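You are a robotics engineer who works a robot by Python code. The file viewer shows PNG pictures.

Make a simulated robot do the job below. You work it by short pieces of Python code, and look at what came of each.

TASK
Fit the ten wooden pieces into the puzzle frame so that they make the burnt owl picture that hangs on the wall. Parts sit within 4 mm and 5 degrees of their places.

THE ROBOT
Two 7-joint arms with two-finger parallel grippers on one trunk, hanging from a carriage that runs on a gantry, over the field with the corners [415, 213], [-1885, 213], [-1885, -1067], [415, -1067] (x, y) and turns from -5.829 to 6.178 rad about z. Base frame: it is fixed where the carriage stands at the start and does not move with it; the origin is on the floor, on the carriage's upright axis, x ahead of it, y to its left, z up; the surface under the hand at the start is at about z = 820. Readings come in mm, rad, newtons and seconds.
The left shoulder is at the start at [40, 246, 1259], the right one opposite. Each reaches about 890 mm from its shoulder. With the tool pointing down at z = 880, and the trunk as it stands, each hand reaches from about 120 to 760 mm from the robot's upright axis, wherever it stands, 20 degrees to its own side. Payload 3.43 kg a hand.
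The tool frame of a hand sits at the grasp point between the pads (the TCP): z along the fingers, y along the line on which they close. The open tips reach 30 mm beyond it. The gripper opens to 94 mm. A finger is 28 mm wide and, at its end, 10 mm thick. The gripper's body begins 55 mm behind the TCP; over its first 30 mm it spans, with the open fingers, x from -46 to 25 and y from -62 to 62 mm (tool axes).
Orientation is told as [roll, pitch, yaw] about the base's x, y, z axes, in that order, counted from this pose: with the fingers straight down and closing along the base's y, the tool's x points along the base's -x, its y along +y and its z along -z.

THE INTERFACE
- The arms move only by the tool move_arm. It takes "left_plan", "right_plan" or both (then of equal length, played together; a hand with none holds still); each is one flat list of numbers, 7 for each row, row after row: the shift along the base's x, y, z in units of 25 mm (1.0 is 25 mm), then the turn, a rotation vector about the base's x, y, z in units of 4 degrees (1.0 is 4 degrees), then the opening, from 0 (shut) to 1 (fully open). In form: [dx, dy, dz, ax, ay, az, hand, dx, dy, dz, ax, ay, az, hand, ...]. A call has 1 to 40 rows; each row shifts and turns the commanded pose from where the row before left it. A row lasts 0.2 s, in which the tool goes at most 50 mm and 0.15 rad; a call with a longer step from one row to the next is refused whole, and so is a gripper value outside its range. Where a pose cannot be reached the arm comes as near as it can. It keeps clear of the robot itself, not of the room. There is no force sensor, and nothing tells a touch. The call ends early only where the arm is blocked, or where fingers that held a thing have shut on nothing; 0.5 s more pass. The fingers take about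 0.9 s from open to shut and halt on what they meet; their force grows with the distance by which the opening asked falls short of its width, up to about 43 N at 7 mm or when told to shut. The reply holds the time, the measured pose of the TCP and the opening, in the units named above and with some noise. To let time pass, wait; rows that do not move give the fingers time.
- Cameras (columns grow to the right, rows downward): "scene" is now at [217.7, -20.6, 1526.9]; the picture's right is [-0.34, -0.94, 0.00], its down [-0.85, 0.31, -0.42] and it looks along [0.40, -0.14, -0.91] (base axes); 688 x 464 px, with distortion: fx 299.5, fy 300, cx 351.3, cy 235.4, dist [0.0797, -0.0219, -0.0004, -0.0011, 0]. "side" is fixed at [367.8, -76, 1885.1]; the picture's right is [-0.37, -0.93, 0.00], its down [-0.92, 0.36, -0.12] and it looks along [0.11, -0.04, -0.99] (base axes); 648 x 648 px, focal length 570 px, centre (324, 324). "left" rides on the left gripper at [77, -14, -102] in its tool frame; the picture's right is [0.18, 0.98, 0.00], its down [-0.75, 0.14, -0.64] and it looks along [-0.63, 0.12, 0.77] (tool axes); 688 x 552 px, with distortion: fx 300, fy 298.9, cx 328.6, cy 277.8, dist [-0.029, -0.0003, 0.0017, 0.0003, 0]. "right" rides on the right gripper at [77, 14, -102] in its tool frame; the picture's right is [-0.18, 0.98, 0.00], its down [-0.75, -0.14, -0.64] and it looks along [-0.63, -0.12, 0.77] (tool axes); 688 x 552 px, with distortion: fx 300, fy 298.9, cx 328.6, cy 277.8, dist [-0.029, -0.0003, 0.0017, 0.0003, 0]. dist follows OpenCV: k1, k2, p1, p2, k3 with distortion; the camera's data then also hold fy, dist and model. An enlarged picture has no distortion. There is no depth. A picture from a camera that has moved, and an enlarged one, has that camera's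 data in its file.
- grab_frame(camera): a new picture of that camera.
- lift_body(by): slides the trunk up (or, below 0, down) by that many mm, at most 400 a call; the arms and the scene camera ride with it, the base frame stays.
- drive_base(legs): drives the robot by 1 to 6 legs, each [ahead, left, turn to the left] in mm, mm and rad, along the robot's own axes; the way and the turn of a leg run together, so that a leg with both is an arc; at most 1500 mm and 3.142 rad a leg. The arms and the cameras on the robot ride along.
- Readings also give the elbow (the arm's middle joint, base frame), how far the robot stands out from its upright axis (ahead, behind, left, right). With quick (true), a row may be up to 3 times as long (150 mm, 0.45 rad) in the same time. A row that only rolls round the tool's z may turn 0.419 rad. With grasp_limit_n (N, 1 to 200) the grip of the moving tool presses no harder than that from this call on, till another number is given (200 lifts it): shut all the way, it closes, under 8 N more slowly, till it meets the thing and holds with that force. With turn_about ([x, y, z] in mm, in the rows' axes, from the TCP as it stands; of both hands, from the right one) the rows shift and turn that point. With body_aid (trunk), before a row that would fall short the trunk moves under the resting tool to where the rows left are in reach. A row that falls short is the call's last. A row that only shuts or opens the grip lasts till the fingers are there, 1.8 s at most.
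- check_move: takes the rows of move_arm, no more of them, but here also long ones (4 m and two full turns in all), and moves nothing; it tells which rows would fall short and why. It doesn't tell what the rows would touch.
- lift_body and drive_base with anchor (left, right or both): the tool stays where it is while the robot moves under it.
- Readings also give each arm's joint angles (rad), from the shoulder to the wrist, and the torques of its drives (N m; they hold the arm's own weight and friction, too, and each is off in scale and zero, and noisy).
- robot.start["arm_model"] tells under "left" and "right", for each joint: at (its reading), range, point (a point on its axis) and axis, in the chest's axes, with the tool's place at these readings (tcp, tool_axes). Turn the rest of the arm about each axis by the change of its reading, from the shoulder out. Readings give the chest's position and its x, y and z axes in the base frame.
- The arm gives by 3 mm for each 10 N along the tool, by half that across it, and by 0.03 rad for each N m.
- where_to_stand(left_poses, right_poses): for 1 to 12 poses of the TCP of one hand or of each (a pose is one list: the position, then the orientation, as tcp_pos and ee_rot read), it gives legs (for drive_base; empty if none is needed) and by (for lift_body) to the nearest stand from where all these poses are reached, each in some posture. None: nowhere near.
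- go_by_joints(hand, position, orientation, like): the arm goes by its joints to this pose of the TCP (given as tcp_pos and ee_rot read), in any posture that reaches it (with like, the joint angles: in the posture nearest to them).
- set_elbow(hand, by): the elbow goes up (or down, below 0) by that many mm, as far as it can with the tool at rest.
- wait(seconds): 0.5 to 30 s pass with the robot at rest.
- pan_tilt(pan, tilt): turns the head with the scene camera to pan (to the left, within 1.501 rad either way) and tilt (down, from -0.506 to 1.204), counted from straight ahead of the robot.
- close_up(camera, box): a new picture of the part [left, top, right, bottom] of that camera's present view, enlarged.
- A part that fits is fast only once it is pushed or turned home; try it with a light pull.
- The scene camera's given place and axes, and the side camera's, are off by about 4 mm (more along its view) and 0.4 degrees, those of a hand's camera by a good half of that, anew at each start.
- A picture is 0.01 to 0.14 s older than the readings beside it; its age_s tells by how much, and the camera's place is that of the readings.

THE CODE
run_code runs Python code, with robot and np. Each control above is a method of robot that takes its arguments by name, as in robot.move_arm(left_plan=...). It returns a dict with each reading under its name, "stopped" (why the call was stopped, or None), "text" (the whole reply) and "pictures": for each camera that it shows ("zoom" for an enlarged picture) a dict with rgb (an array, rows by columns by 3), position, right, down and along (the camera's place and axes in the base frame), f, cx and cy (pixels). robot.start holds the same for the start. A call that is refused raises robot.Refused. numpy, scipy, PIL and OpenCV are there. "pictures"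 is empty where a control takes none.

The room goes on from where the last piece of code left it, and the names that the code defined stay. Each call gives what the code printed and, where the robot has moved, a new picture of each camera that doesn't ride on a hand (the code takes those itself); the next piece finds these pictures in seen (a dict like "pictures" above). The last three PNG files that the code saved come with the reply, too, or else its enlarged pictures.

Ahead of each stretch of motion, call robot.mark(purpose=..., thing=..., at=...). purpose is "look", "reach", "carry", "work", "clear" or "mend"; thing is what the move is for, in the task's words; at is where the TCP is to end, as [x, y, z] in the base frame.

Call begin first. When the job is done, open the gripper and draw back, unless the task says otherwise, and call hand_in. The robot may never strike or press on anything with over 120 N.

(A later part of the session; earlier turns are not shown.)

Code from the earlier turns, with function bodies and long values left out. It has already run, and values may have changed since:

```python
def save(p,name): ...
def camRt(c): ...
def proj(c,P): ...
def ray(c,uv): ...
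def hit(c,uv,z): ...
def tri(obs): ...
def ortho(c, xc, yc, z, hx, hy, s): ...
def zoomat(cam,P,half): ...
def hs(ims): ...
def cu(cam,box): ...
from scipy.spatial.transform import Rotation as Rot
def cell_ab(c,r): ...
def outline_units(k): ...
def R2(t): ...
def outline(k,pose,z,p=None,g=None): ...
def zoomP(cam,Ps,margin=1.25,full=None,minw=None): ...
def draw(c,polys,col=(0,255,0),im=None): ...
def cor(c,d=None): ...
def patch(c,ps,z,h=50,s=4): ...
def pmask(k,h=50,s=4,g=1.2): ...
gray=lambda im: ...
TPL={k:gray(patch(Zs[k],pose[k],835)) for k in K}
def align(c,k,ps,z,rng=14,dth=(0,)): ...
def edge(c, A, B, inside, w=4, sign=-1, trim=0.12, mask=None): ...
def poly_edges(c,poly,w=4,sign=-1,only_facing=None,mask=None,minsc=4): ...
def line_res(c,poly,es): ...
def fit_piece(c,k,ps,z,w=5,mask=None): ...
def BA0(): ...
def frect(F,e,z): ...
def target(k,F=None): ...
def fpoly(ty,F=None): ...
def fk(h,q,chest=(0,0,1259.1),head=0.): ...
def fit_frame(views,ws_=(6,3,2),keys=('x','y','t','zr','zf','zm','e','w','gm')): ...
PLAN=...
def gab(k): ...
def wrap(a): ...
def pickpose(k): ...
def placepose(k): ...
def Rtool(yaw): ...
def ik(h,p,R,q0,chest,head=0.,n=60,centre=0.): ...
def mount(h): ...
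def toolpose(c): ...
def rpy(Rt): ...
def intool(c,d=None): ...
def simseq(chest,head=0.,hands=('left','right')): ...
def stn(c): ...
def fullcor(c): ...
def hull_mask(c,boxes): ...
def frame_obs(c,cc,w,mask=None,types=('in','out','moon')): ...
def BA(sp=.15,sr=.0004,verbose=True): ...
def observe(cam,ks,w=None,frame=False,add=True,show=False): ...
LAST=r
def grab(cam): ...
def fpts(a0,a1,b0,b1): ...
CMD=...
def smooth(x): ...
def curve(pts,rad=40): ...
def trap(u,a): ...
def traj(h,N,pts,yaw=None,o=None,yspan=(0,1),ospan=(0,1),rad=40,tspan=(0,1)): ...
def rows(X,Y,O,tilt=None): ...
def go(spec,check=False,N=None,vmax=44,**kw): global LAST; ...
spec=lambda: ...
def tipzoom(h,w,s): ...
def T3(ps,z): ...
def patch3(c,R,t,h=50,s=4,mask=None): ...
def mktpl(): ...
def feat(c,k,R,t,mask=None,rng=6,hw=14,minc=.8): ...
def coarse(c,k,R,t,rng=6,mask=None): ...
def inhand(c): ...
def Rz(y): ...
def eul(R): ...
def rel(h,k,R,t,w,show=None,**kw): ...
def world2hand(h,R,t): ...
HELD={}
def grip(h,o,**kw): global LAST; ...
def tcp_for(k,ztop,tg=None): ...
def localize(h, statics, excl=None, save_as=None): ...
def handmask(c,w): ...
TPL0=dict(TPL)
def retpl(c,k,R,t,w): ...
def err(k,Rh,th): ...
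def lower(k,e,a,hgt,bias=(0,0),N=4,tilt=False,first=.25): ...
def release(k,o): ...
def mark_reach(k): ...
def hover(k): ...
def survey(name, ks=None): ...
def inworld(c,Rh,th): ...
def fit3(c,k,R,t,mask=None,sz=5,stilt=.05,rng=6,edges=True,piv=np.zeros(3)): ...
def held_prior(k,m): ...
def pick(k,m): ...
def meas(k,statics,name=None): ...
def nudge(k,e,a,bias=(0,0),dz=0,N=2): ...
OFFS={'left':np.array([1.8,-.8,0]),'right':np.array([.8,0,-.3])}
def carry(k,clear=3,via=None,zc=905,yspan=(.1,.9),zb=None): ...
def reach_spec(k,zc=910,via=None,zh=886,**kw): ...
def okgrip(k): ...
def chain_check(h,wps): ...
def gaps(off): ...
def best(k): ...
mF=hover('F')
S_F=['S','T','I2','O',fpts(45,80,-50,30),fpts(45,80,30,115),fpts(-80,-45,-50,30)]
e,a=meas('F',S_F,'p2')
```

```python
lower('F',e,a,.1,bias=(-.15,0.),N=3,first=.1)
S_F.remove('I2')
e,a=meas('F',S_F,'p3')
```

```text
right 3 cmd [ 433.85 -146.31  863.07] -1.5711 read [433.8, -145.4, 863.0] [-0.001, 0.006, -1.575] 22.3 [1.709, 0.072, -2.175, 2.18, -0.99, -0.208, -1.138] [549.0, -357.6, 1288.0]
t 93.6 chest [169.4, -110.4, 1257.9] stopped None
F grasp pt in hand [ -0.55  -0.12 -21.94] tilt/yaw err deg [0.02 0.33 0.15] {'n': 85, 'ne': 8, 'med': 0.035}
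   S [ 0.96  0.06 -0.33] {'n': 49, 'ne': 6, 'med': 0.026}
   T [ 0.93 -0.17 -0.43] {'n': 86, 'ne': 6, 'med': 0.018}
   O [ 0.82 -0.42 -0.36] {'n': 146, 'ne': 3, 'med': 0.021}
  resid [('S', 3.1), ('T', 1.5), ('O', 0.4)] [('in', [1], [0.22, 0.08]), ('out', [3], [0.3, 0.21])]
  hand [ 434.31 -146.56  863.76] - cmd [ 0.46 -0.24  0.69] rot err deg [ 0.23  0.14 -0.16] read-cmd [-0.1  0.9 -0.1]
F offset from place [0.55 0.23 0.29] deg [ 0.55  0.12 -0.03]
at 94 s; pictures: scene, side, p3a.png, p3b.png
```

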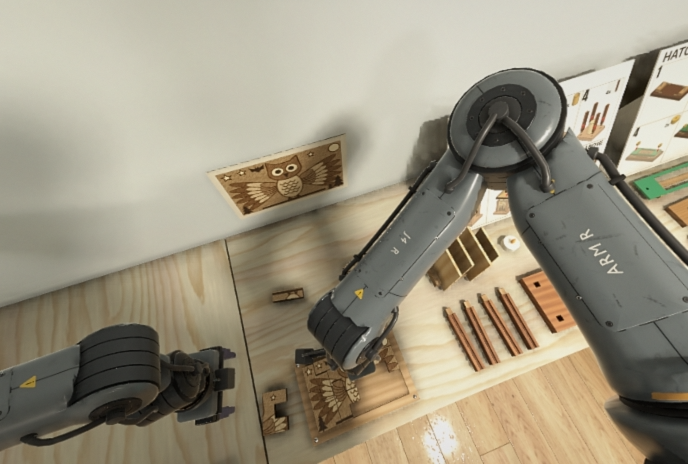

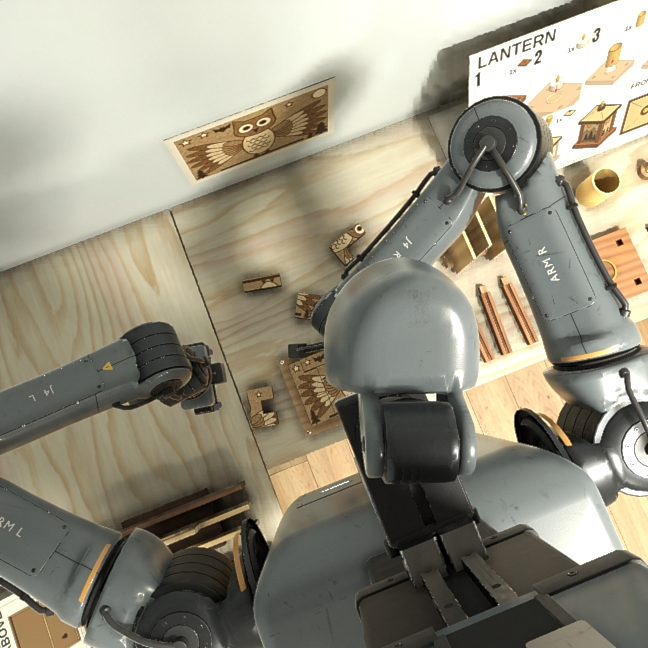

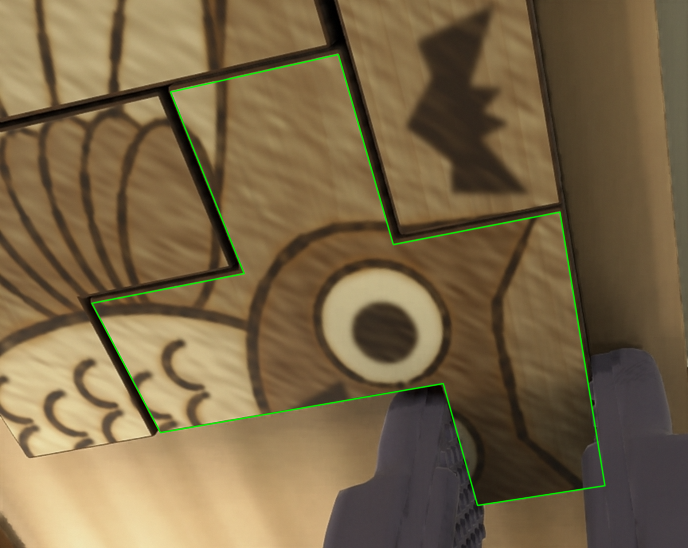

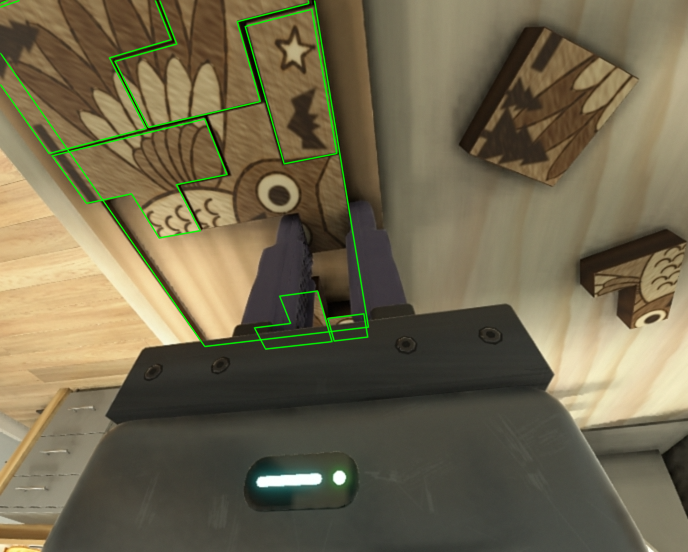

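```python
PLAN['L']=('right',270,(4.15,2),71)
release('F',35)
mark_reach('U'); C=CMD['right']; aU,yU=pickpose('U')
go({'right':dict(pts=[np.r_[C['p'][:2],905],[660,-315,902]],yaw=pickpose('L')[1],o=84,yspan=(.24,1),ospan=(.45,1),rad=35),
    'left':dict(pts=[np.r_[aU,886]],yaw=yU,tspan=(.4,1))},vmax=34)
TPL['F']=TPL0['F']
survey('s6.png'); mU=hover('U'); BU=best('U')
```

```text
opening 35.6 t 94.4 None
right 15 cmd [ 660. -315.  902.] -2.825 read [658.5, -315.5, 901.7] [-0.003, -0.001, -2.823] 83.5 [1.789, 0.559, -2.187, 1.726, -1.049, 0.11, -0.752] [505.2, -515.3, 1304.6]
left 15 cmd [390.93  39.69 886.  ] -1.7524 read [391.2, 39.9, 886.6] [0.003, -0.003, -1.758] 83.9 [1.625, 0.489, -2.14, 2.508, -1.185, -0.401, 1.744] [524.8, 269.6, 1257.3]
t 97.9 chest [169.4, -110.4, 1257.8] stopped None
V in frame: off [ 0.03 -0.36] -0.18 {'n': 41, 'ne': 6, 'med': 0.017}
P in frame: off [-0.46 -0.3 ] 0.08 {'n': 116, 'ne': 6, 'med': 0.019}
T in frame: off [0.08 0.23] 0.13 {'n': 90, 'ne': 8, 'med': 0.016}
S in frame: off [-0.65  0.37] -0.2 {'n': 108, 'ne': 8, 'med': 0.011}
I2 in frame: off [0.44 0.24] -0.21 {'n': 64, 'ne': 3, 'med': 0.012}
F in frame: off [0.57 0.56] -0.13 {'n': 109, 'ne': 9, 'med': 0.018}
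U grasp pt in hand [ -1.26  -0.95 -52.72] tilt/yaw err deg [-0.15  0.12  0.19] {'n': 127, 'ne': 7, 'med': 0.021}
best {'U': ([0.03, 0.06], 0.08, 0.86), 'I3': ([0.09, 0.15], 0.02, 1.0), 'O': ([0.04, 0.12], 0.0, 0.93), 'L': ([0.13, 0.25], 0.02, 0.86)}
at 98 s; pictures: scene, side, s6.png, hover_U.png
```

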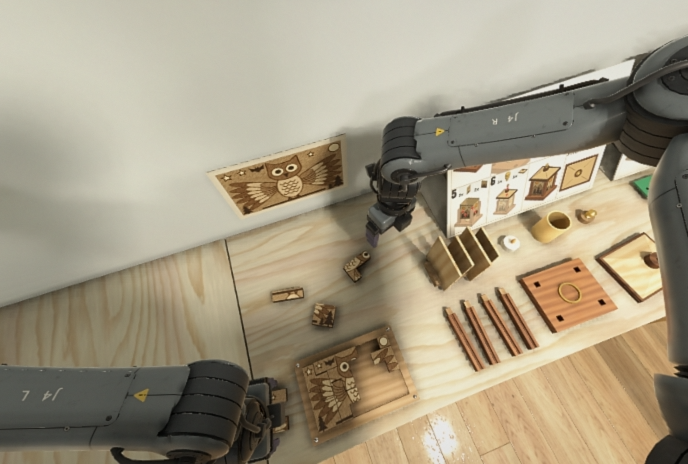

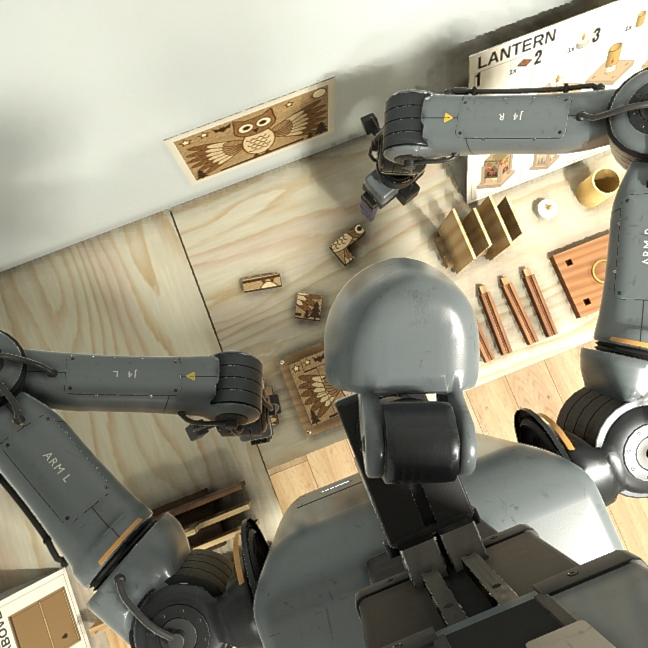

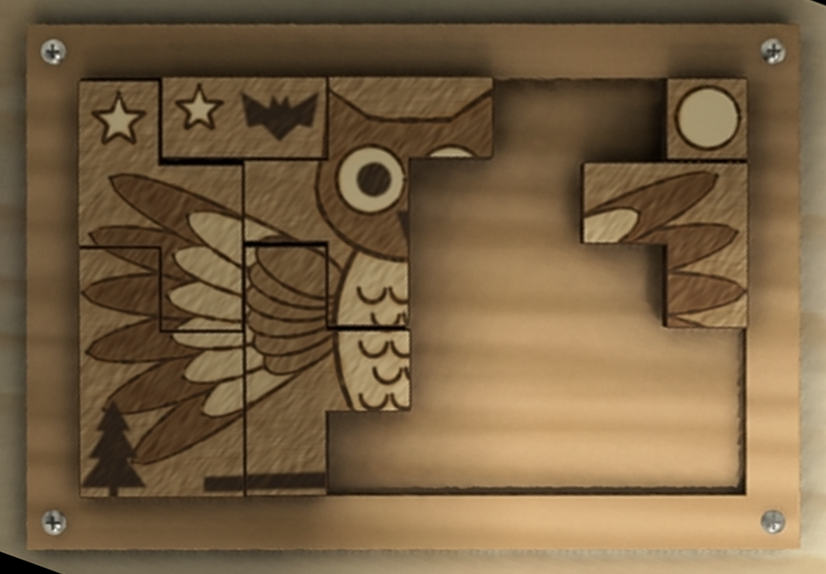

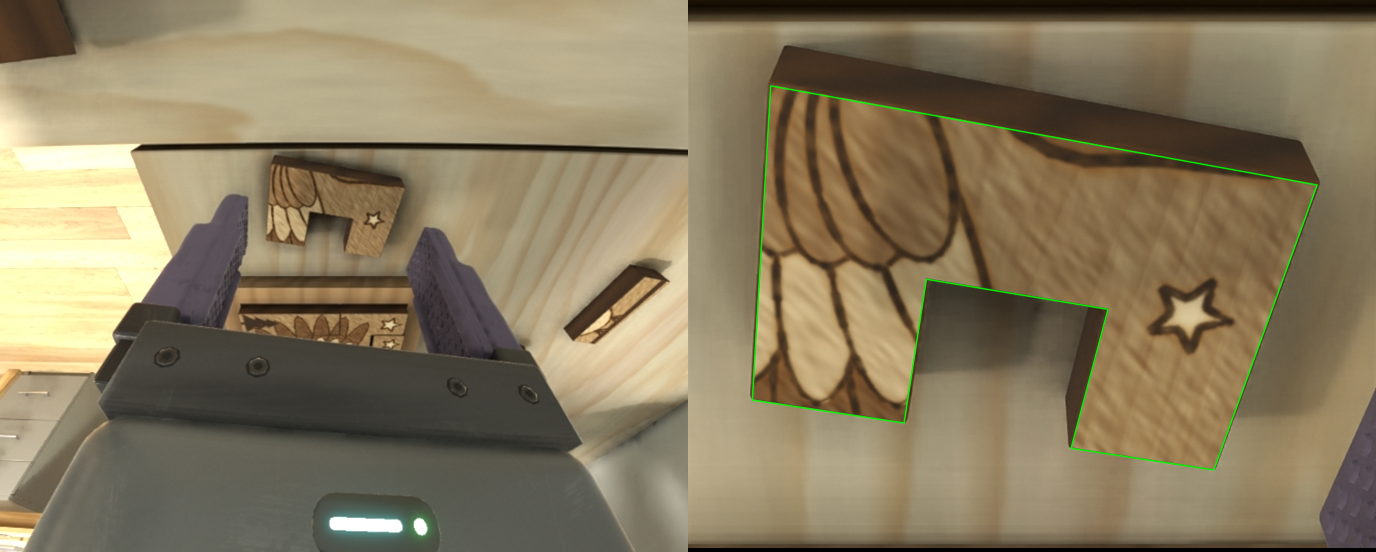

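```python
pick('U',mU); okgrip('U')
carry('U',clear=3,zc=894,yspan=(.2,.9))
S_U=['F','T','V','M','O',fpts(45,80,-70,30),fpts(-80,-45,-70,30),fpts(-80,-20,-115,-60)]
e,a=meas('U',S_U,'q1')
```

```text
left 4 cmd [390.22  41.1  855.78] -1.749 read [389.5, 39.8, 856.3] [0.003, -0.003, -1.758] 83.9 [1.543, 0.492, -2.183, 2.436, -1.148, -0.482, 1.663] [520.8, 269.9, 1232.2]
t 99.2 chest [169.4, -110.5, 1257.8] stopped None
opening 71.0 t 100.5 None
U grasp pt in hand [  0.12  -0.   -22.18] tilt/yaw err deg [-0.15  0.05 -0.14] {'n': 112, 'ne': 6, 'med': 0.024}
left 11 cmd [ 407.81 -174.83  881.02] -1.5682 read [407.6, -175.1, 879.6] [0.004, 0.003, -1.572] 70.7 [1.59, -0.162, -1.963, 1.99, -1.203, -0.141, 2.122] [539.9, 53.5, 1256.2]
t 103.0 chest [169.5, -110.7, 1260.2] stopped None
U grasp pt in hand [  0.1   -0.02 -22.19] tilt/yaw err deg [-0.12 -0.17 -0.15] {'n': 72, 'ne': 6, 'med': 0.032}
   F [ 0.69 -0.81 -0.53] {'n': 107, 'ne': 8, 'med': 0.029}
   T [ 0.66 -0.72 -0.48] {'n': 38, 'ne': 7, 'med': 0.024}
   V [ 0.72 -0.88 -0.69] {'n': 15, 'ne': 2, 'med': 0.025}
   M [ 0.87 -0.14 -0.92] {'n': 0, 'ne': 2, 'med': 0.001}
   O [ 0.63 -0.74 -0.49] {'n': 147, 'ne': 3, 'med': 0.024}
  resid [('F', 0.4), ('T', 0.4), ('V', 0.3), ('O', 0.3)] [('out', [3], [-0.19, 0.08]), ('in', [1], [0.14, 0.09]), ('in', [1], [0.19, 0.16])]
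  hand [ 408.16 -175.48  880.22] - cmd [ 0.36 -0.66 -0.8 ] rot err deg [ 0.04 -0.28 -0.25] read-cmd [-0.2 -0.3 -1.4]
U offset from place [-1.35  0.17 16.19] deg [-0.13 -0.16 -0.26]
at 103 s; pictures: scene, side, held_U.png, q1a.png, q1b.png
```

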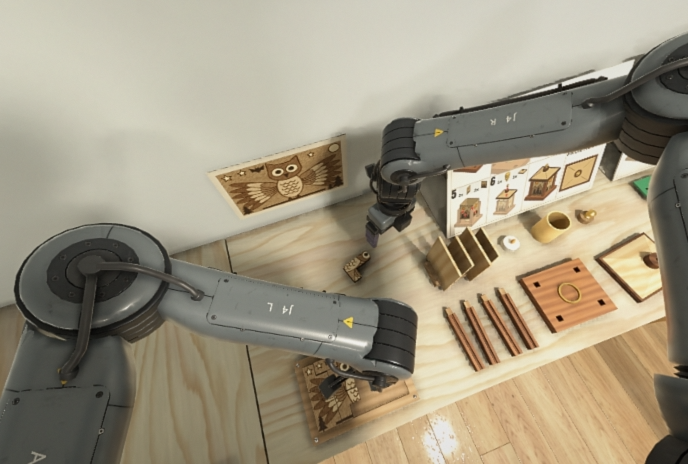

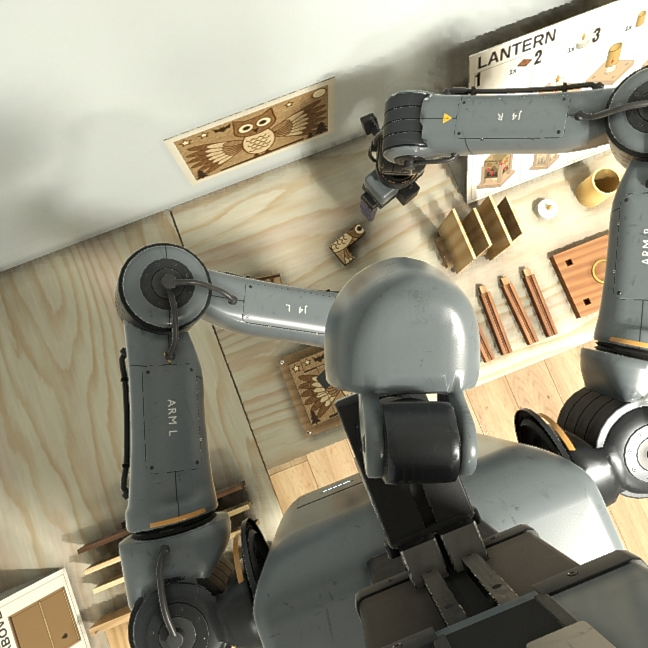

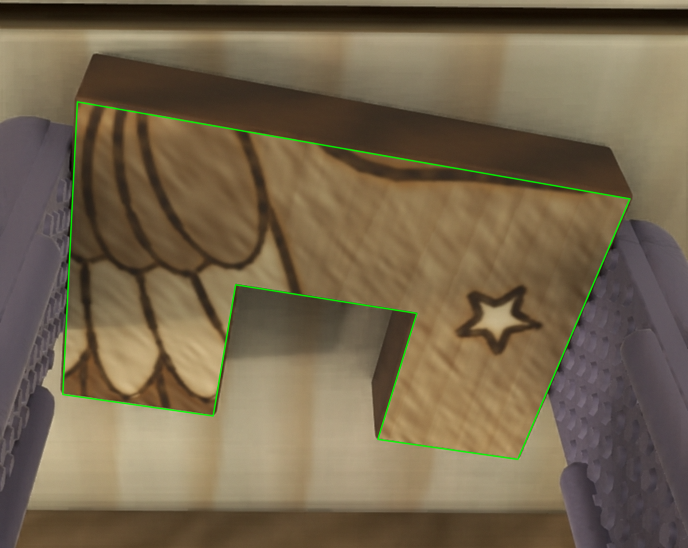

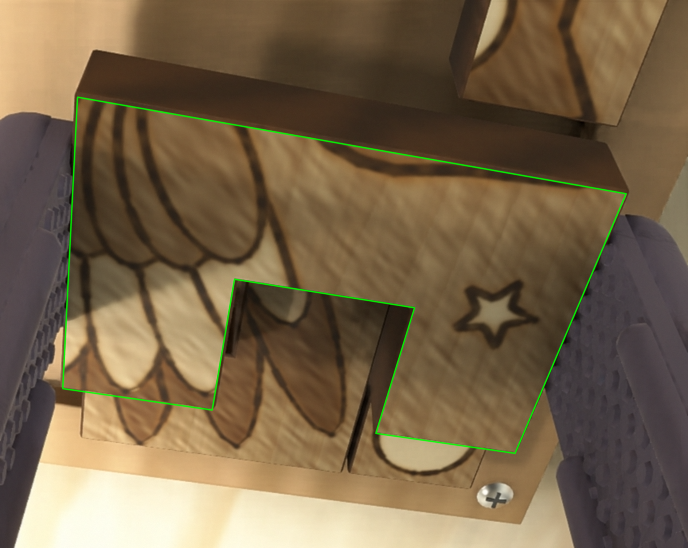

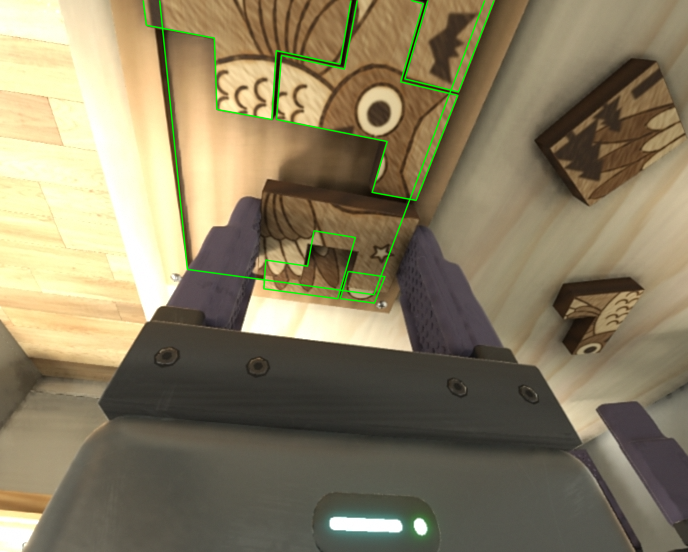

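```python
def ease(k,e,a,hgt,bias=(0,0),prof=(.04,.2,.55,1),dyaw=0,tilt=False):
    global LAST
    h=PLAN[k][0]; C=CMD[h]; v=Rz(C['y'])@HELD[k][1]; rv=np.r_[-a[:2]*tilt,dyaw-a[2]]
    d=np.r_[bias,hgt]-e-(Rot.from_rotvec(rv).apply(v)-v); R=np.zeros((len(prof),7))
    R[0,:2]=d[:2]/25; R[0,3:6]=np.degrees(rv)/4; R[:,2]=np.diff(np.r_[0,prof])*d[2]/25; R[:,6]=C['o']/94
    LAST=r=robot.move_arm(**{h+'_plan':R.ravel().tolist()}); C.update(p=C['p']+d,y=C['y']+rv[2]); print('cmd',C['p'].round(2),'t',r['time_s'],r['stopped'])
ease('U',e,a,10,bias=(0,.35))
e,a=meas('U',S_U,'q2')
```

```text
cmd [ 409.16 -174.65  874.84] t 104.1 None
U grasp pt in hand [  0.1   -0.01 -22.18] tilt/yaw err deg [-0.13 -0.12 -0.16] {'n': 72, 'ne': 6, 'med': 0.033}
   F [-0.53 -0.28 -1.97] {'n': 106, 'ne': 6, 'med': 0.026}
   T [-0.58 -0.22 -1.87] {'n': 36, 'ne': 7, 'med': 0.025}
   V [-0.44 -0.33 -2.05] {'n': 25, 'ne': 2, 'med': 0.03}
   M [-0.31 -0.54 -2.27] {'n': 5, 'ne': 2, 'med': 0.013}
   O [-0.63 -0.12 -1.98] {'n': 147, 'ne': 3, 'med': 0.025}
  resid [('F', 0.4), ('T', 0.6), ('V', 0.3), ('M', 0.5), ('O', 0.3)] [('out', [3], [-0.19, 0.05]), ('in', [1], [0.19, 0.11]), ('in', [1], [0.2, 0.15])]
  hand [ 409.93 -176.1   874.13] - cmd [ 0.77 -1.45 -0.71] rot err deg [-0.   -0.31 -0.04] read-cmd [ 0.2 -1.5 -0.4]
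U offset from place [ 0.44 -0.46 10.11] deg [-0.13 -0.18  0.2 ]
at 104 s; pictures: scene, side, q2a.png, q2b.png
```

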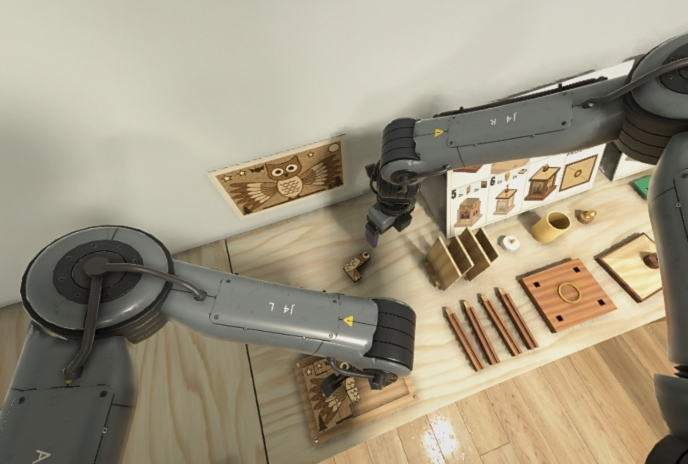

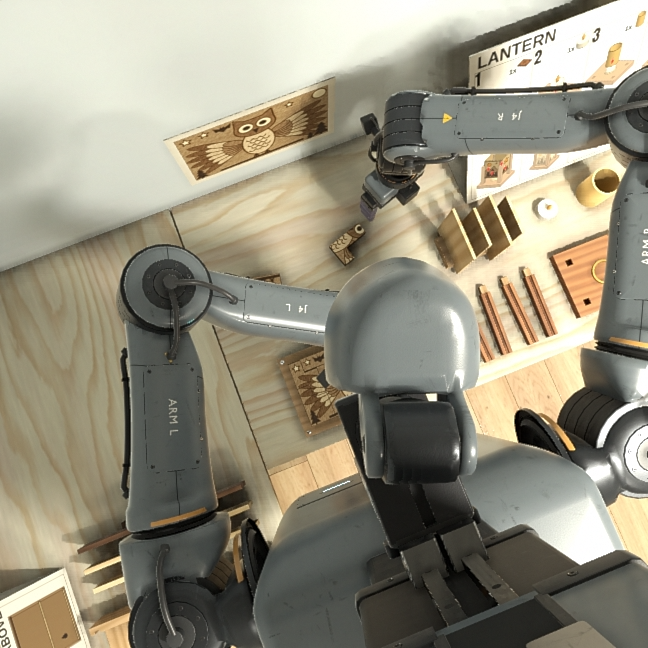

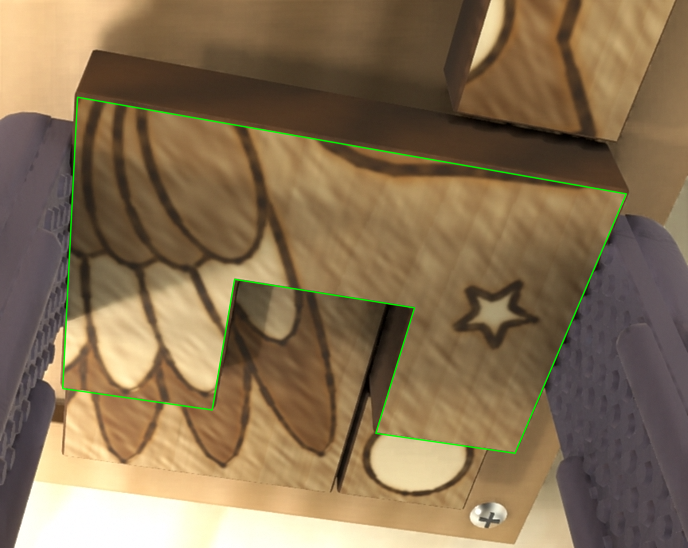

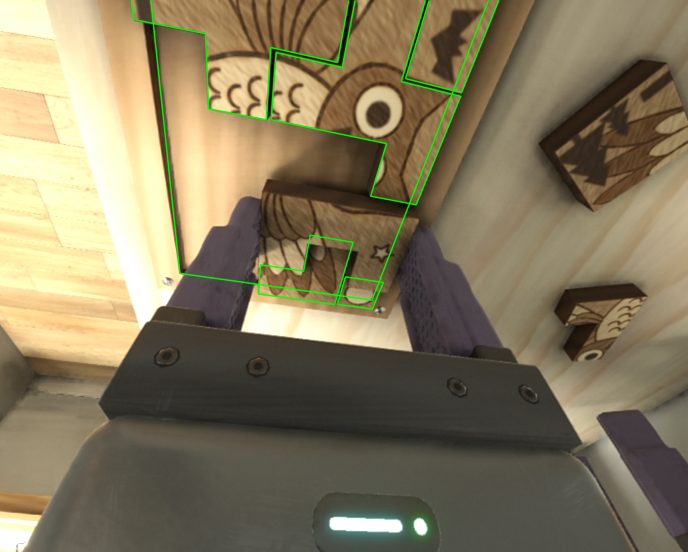

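```python
ease('U',e,a,.1,bias=(0.05,-.1),prof=(.12,.42,.8,1))
e,a=meas('U',S_U,'q3')
```

```text
cmd [ 408.77 -174.29  864.83] t 105.2 None
U grasp pt in hand [  0.11  -0.01 -22.17] tilt/yaw err deg [-0.18 -0.04 -0.19] {'n': 72, 'ne': 8, 'med': 0.03}
   F [ 1.28 -0.23 -0.35] {'n': 103, 'ne': 6, 'med': 0.027}
   T [ 1.22 -0.19 -0.23] {'n': 36, 'ne': 7, 'med': 0.025}
   V [ 1.76 -0.17 -0.26] {'n': 40, 'ne': 5, 'med': 0.03}
   M [ 1.54 -0.49 -0.57] {'n': 7, 'ne': 3, 'med': 0.016}
   O [ 1.19 -0.04 -0.47] {'n': 136, 'ne': 2, 'med': 0.025}
  resid [('F', 0.4), ('T', 0.8), ('V', 2.7), ('M', 0.5), ('O', 0.3)] [('out', [3], [-0.19, 0.08]), ('in', [1], [0.28, 0.17]), ('in', [1], [0.25, 0.21])]
  hand [ 410.1  -175.24  863.99] - cmd [ 1.33 -0.95 -0.85] rot err deg [ 0.01 -0.22  0.11] read-cmd [-0.1 -1.7 -1.2]
U offset from place [ 0.57  0.4  -0.02] deg [-0.03 -0.04  0.12]
at 105 s; pictures: scene, side, q3a.png, q3b.png
```

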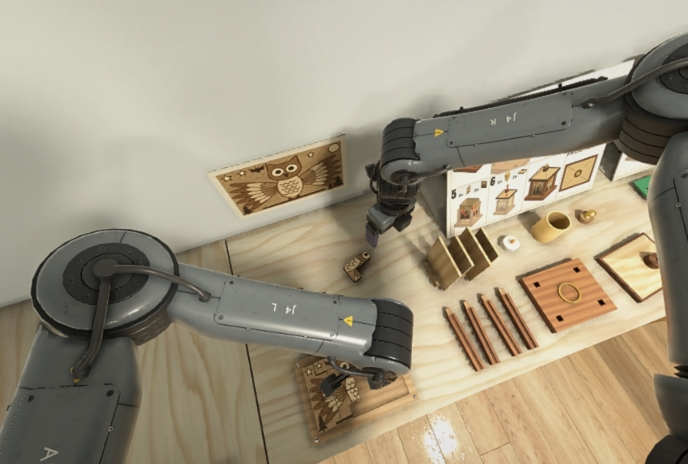

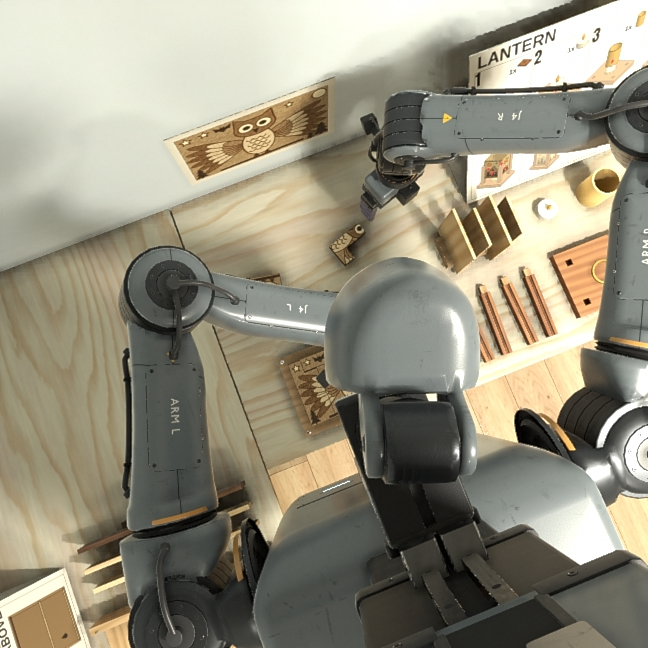

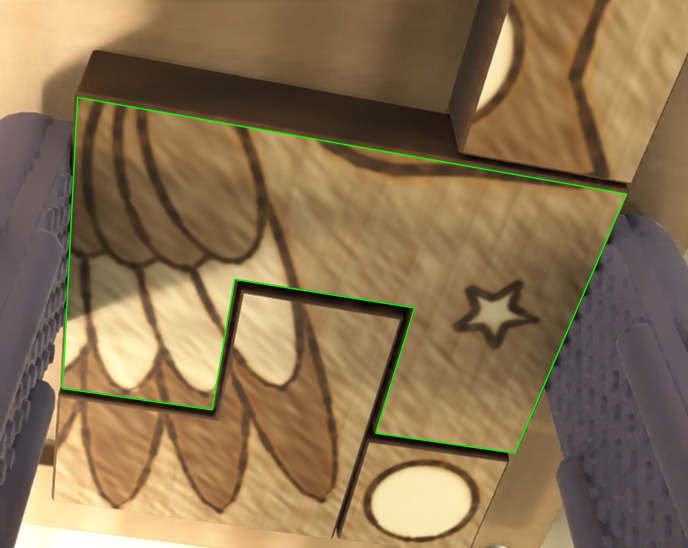

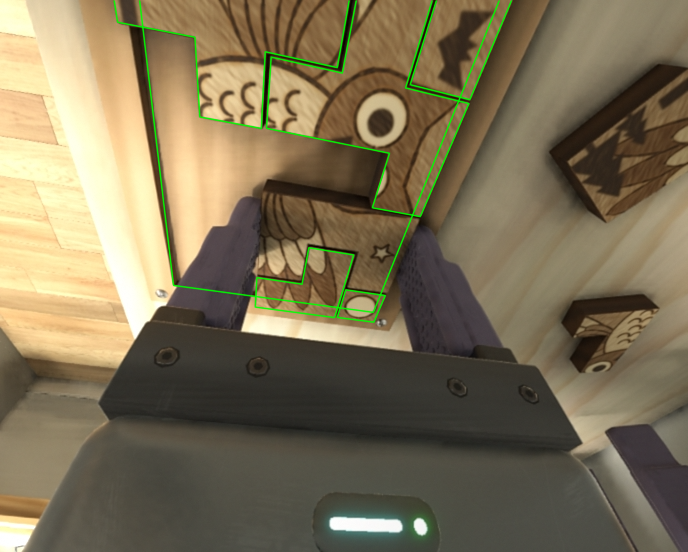

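```python
nudge('U',e,a,(e[0]-.1,-.55),dz=.2)
e,a=meas('U',['F','T','M','O'])
assert abs(e[2])<1
release('U',80)
OFFS['left']=np.array([1.3,-.8,0])
mark_reach('O'); go({'left':reach_spec('O',zc=903,yspan=(.24,.97),ospan=(.4,1))},vmax=34)
TPL['U']=TPL0['U']
survey('s7.png'); mO=hover('O'); BO=best('O')
```

```text
left 2 cmd [ 408.67 -175.24  865.03] -1.5693 read [409.3, -176.9, 864.2] [0.003, 0.0, -1.572] 70.7 [1.559, -0.166, -1.997, 1.957, -1.18, -0.168, 2.093] [541.9, 53.2, 1240.2]
t 105.6 chest [169.5, -110.8, 1260.1] stopped None
U grasp pt in hand [  0.1   -0.   -22.16] tilt/yaw err deg [-0.16 -0.02 -0.18] {'n': 71, 'ne': 8, 'med': 0.033}
   F [ 1.74 -1.68 -0.75] {'n': 104, 'ne': 6, 'med': 0.025}
   T [ 1.73 -1.56 -0.67] {'n': 36, 'ne': 7, 'med': 0.024}
   M [ 1.87 -2.01 -1.05] {'n': 6, 'ne': 2, 'med': 0.018}
   O [ 1.68 -1.66 -0.73] {'n': 132, 'ne': 2, 'med': 0.025}
  resid [('F', 0.4), ('T', 0.6), ('M', 0.4), ('O', 0.3)] []
  hand [ 409.85 -176.08  863.97] - cmd [ 1.18 -0.84 -1.07] rot err deg [-0.04 -0.15 -0.23] read-cmd [ 0.6 -1.7 -0.8]
U offset from place [ 0.3  -0.45 -0.04] deg [-0.06  0.   -0.33]
opening 80.1 t 106.4 None
left 23 cmd [ 531.92 -108.83  886.  ] 2.6346 read [532.2, -110.5, 885.5] [-0.003, -0.004, 2.631] 59.5 [1.873, -0.012, -2.248, 1.906, -0.843, 0.086, -0.236] [543.0, 106.8, 1338.3]
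t 111.2 chest [169.1, -111.2, 1257.3] stopped None
V in frame: off [ 0.43 -0.2 ] -0.55 {'n': 41, 'ne': 5, 'med': 0.017}
P in frame: off [-0.47 -0.29] 0.08 {'n': 118, 'ne': 6, 'med': 0.02}
T in frame: off [0.04 0.29] 0.14 {'n': 90, 'ne': 8, 'med': 0.015}
S in frame: off [-0.74  0.38] -0.19 {'n': 109, 'ne': 8, 'med': 0.011}
I2 in frame: off [0.38 0.21] -0.18 {'n': 64, 'ne': 3, 'med': 0.012}
F in frame: off [0.55 0.53] -0.14 {'n': 109, 'ne': 9, 'med': 0.024}
U in frame: off [ 0.17 -0.44] -0.31 {'n': 128, 'ne': 8, 'med': 0.011}
O grasp pt in hand [  0.75  -0.38 -51.72] tilt/yaw err deg [0.08 0.26 0.26] {'n': 138, 'ne': 4, 'med': 0.02}
best {'I3': ([0.11, 0.18], 0.05, 0.98), 'O': ([0.12, 0.12], 0.03, 0.91), 'L': ([0.25, 0.16], -0.16, 0.99)}
at 111 s; pictures: scene, side, s7.png, hover_O.png
```

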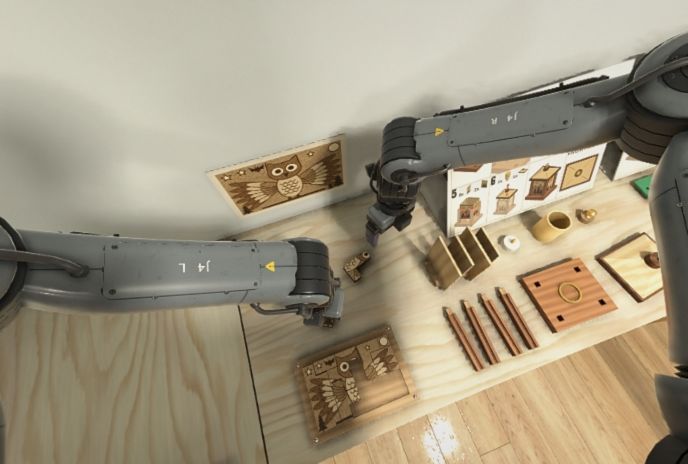

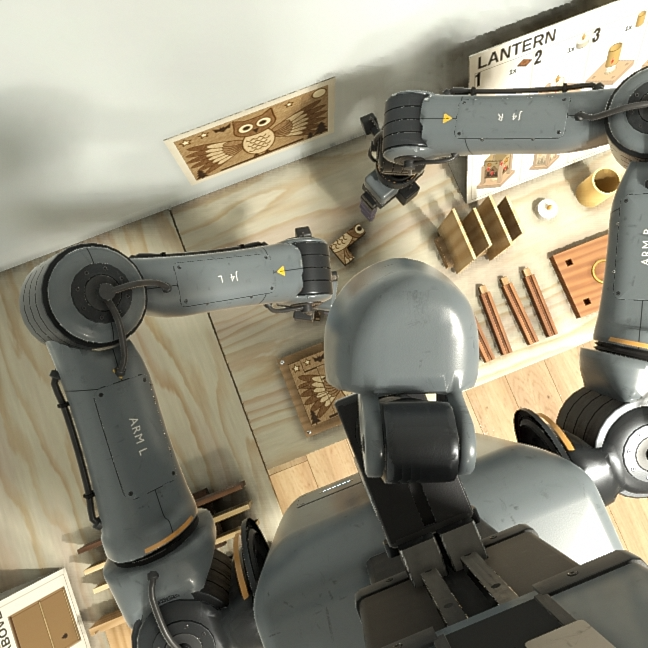

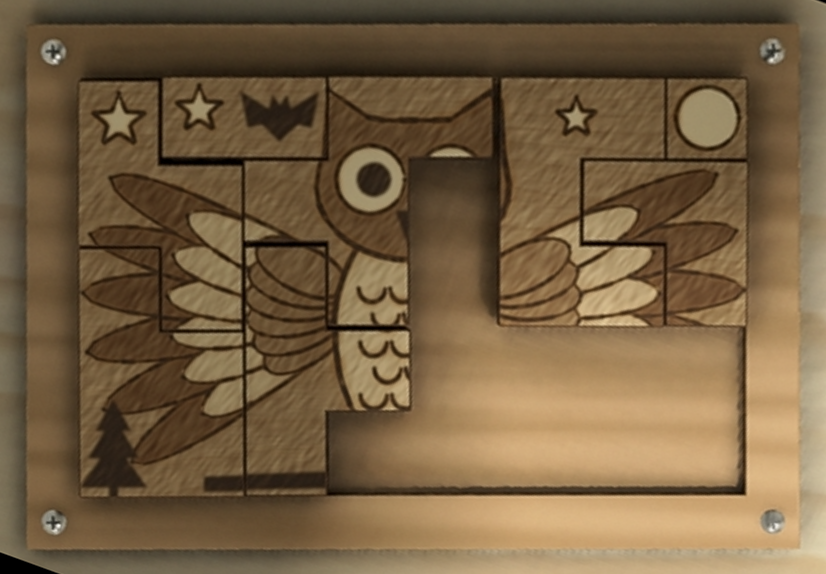

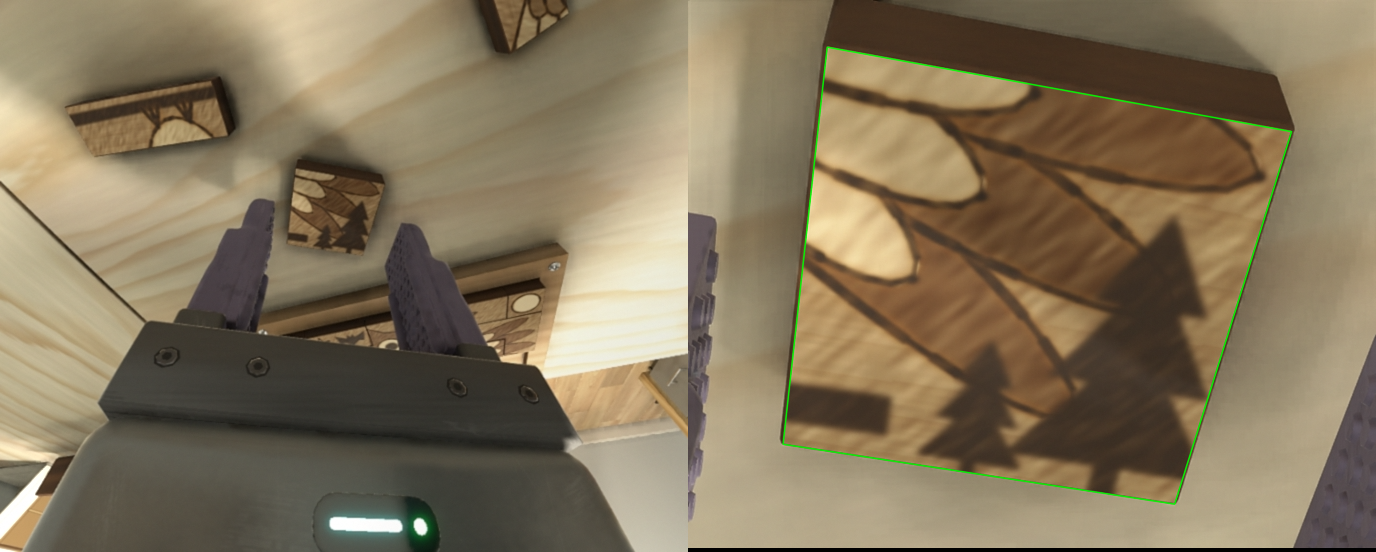

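```python
pick('O',mO); okgrip('O')
carry('O',clear=3.5,zc=900,yspan=(.2,.85))
S_O=['U','V','M','F','T',fpts(-80,-45,-40,40),fpts(0,80,-115,-80)]
e,a=meas('O',S_O,'r1')
```

```text
left 4 cmd [ 531.44 -108.13  856.78] 2.6391 read [532.7, -108.1, 857.8] [-0.001, -0.005, 2.635] 59.5 [1.806, -0.03, -2.285, 1.862, -0.822, 0.042, -0.257] [544.5, 104.2, 1317.6]
t 112.6 chest [169.1, -111.2, 1257.3] stopped None
opening 46.7 t 114.4 None
O grasp pt in hand [  0.     0.05 -22.86] tilt/yaw err deg [-0.11  0.19 -0.22] {'n': 120, 'ne': 2, 'med': 0.021}
left 11 cmd [ 348.31 -201.31  882.2 ] -3.1377 read [348.9, -203.7, 883.1] [-0.002, 0.003, -3.137] 46.3 [1.63, -0.342, -1.965, 2.007, -1.171, -0.12, 0.749] [518.3, -5.9, 1263.8]
t 117.0 chest [169.4, -109.4, 1258.6] stopped None
O grasp pt in hand [ -0.02   0.03 -22.84] tilt/yaw err deg [-0.24  0.22 -0.2 ] {'n': 103, 'ne': 4, 'med': 0.033}
   U [ 0.05 -1.84 -1.15] {'n': 83, 'ne': 6, 'med': 0.027}
   V [ 0.02 -1.81 -1.13] {'n': 36, 'ne': 5, 'med': 0.038}
   M [ 0.07 -1.87 -1.56] {'n': 7, 'ne': 4, 'med': 0.037}
   F [ 0.06 -1.83 -0.96] {'n': 74, 'ne': 8, 'med': 0.029}
   T [ 0.05 -1.76 -1.08] {'n': 89, 'ne': 8, 'med': 0.017}
  resid [('U', 0.4), ('V', 0.4), ('M', 0.7), ('F', 0.4), ('T', 0.2)] [('in', [1], [0.24, 0.2])]
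  hand [ 350.39 -203.09  883.23] - cmd [ 2.07 -1.79  1.02] rot err deg [-0.02 -0.01 -0.05] read-cmd [ 0.6 -2.4  0.9]
O offset from place [ 0.8  -0.98 18.54] deg [ 0.23 -0.23 -0.03]
at 117 s; pictures: scene, side, held_O.png, r1a.png, r1b.png
```

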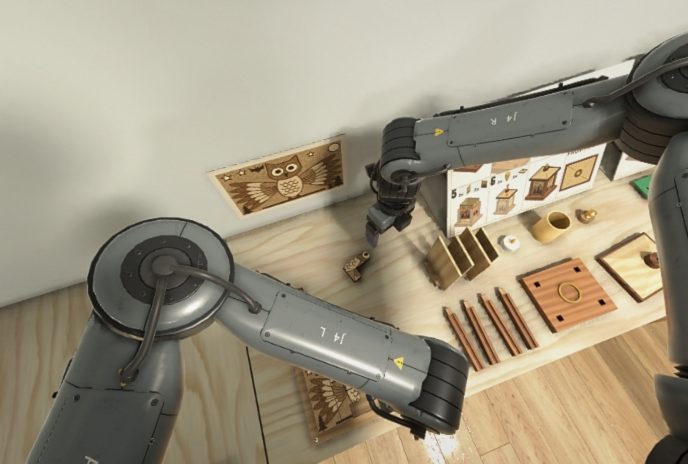

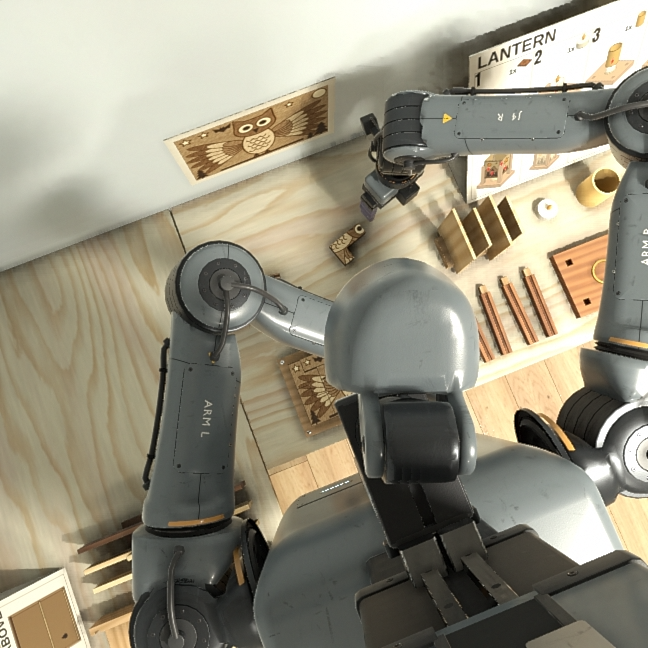

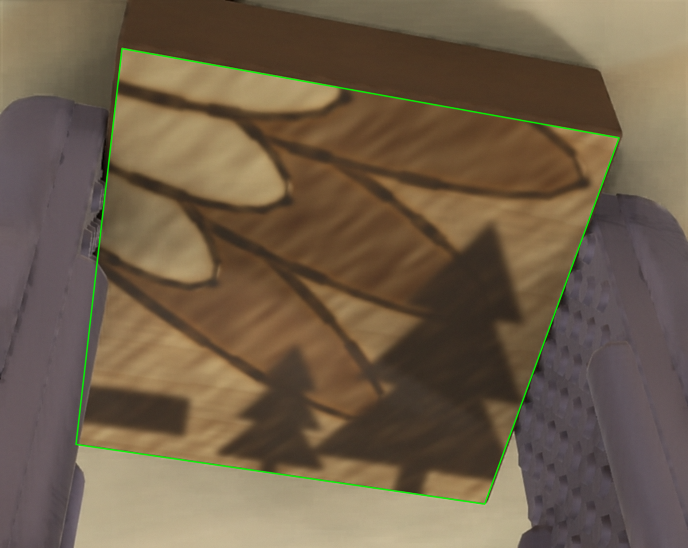

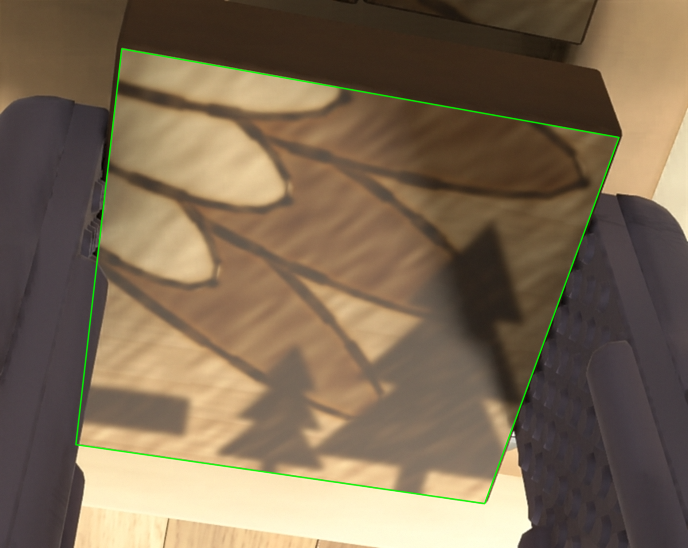

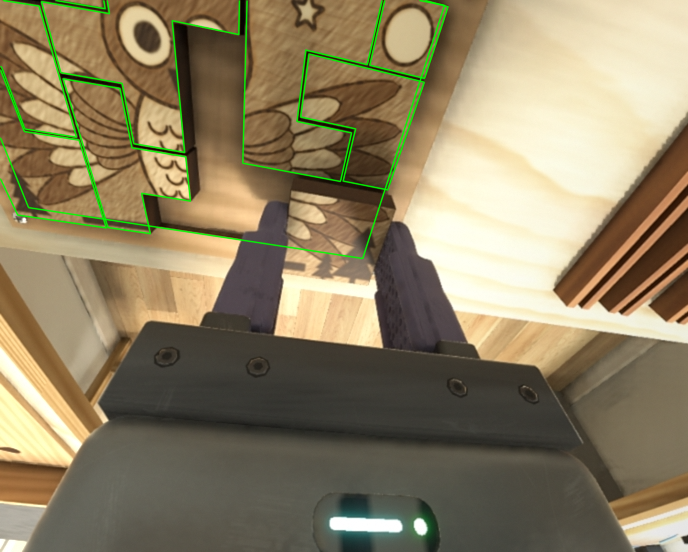

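```python
ease('O',e,a,6.3,bias=(-.4,.3),prof=(.1,.35,.75,1))
e,a=meas('O',S_O,'r2')
```

```text
cmd [ 347.11 -200.03  869.96] t 118.2 None
O grasp pt in hand [ -0.02   0.04 -22.85] tilt/yaw err deg [-0.26  0.2  -0.21] {'n': 102, 'ne': 4, 'med': 0.036}
   U [ 0.01 -0.24 -0.17] {'n': 73, 'ne': 6, 'med': 0.022}
   V [-0.03 -0.23 -0.22] {'n': 43, 'ne': 4, 'med': 0.025}
   M [ 0.01 -0.37 -1.15] {'n': 8, 'ne': 3, 'med': 0.041}
   F [ 0.01 -0.22  0.02] {'n': 74, 'ne': 8, 'med': 0.027}
   T [-0.   -0.17  0.  ] {'n': 88, 'ne': 8, 'med': 0.016}
  resid [('U', 0.3), ('V', 0.3), ('M', 0.9), ('F', 0.4), ('T', 0.2)] [('in', [1], [0.24, 0.2])]
  hand [ 349.43 -200.81  869.69] - cmd [ 2.32 -0.78 -0.27] rot err deg [-0.04 -0.08 -0.1 ] read-cmd [ 1.5 -0.7 -1.4]
O offset from place [-0.13  1.29  5.  ] deg [ 0.22 -0.28 -0.05]
at 118 s; pictures: scene, side, r2a.png, r2b.png
```

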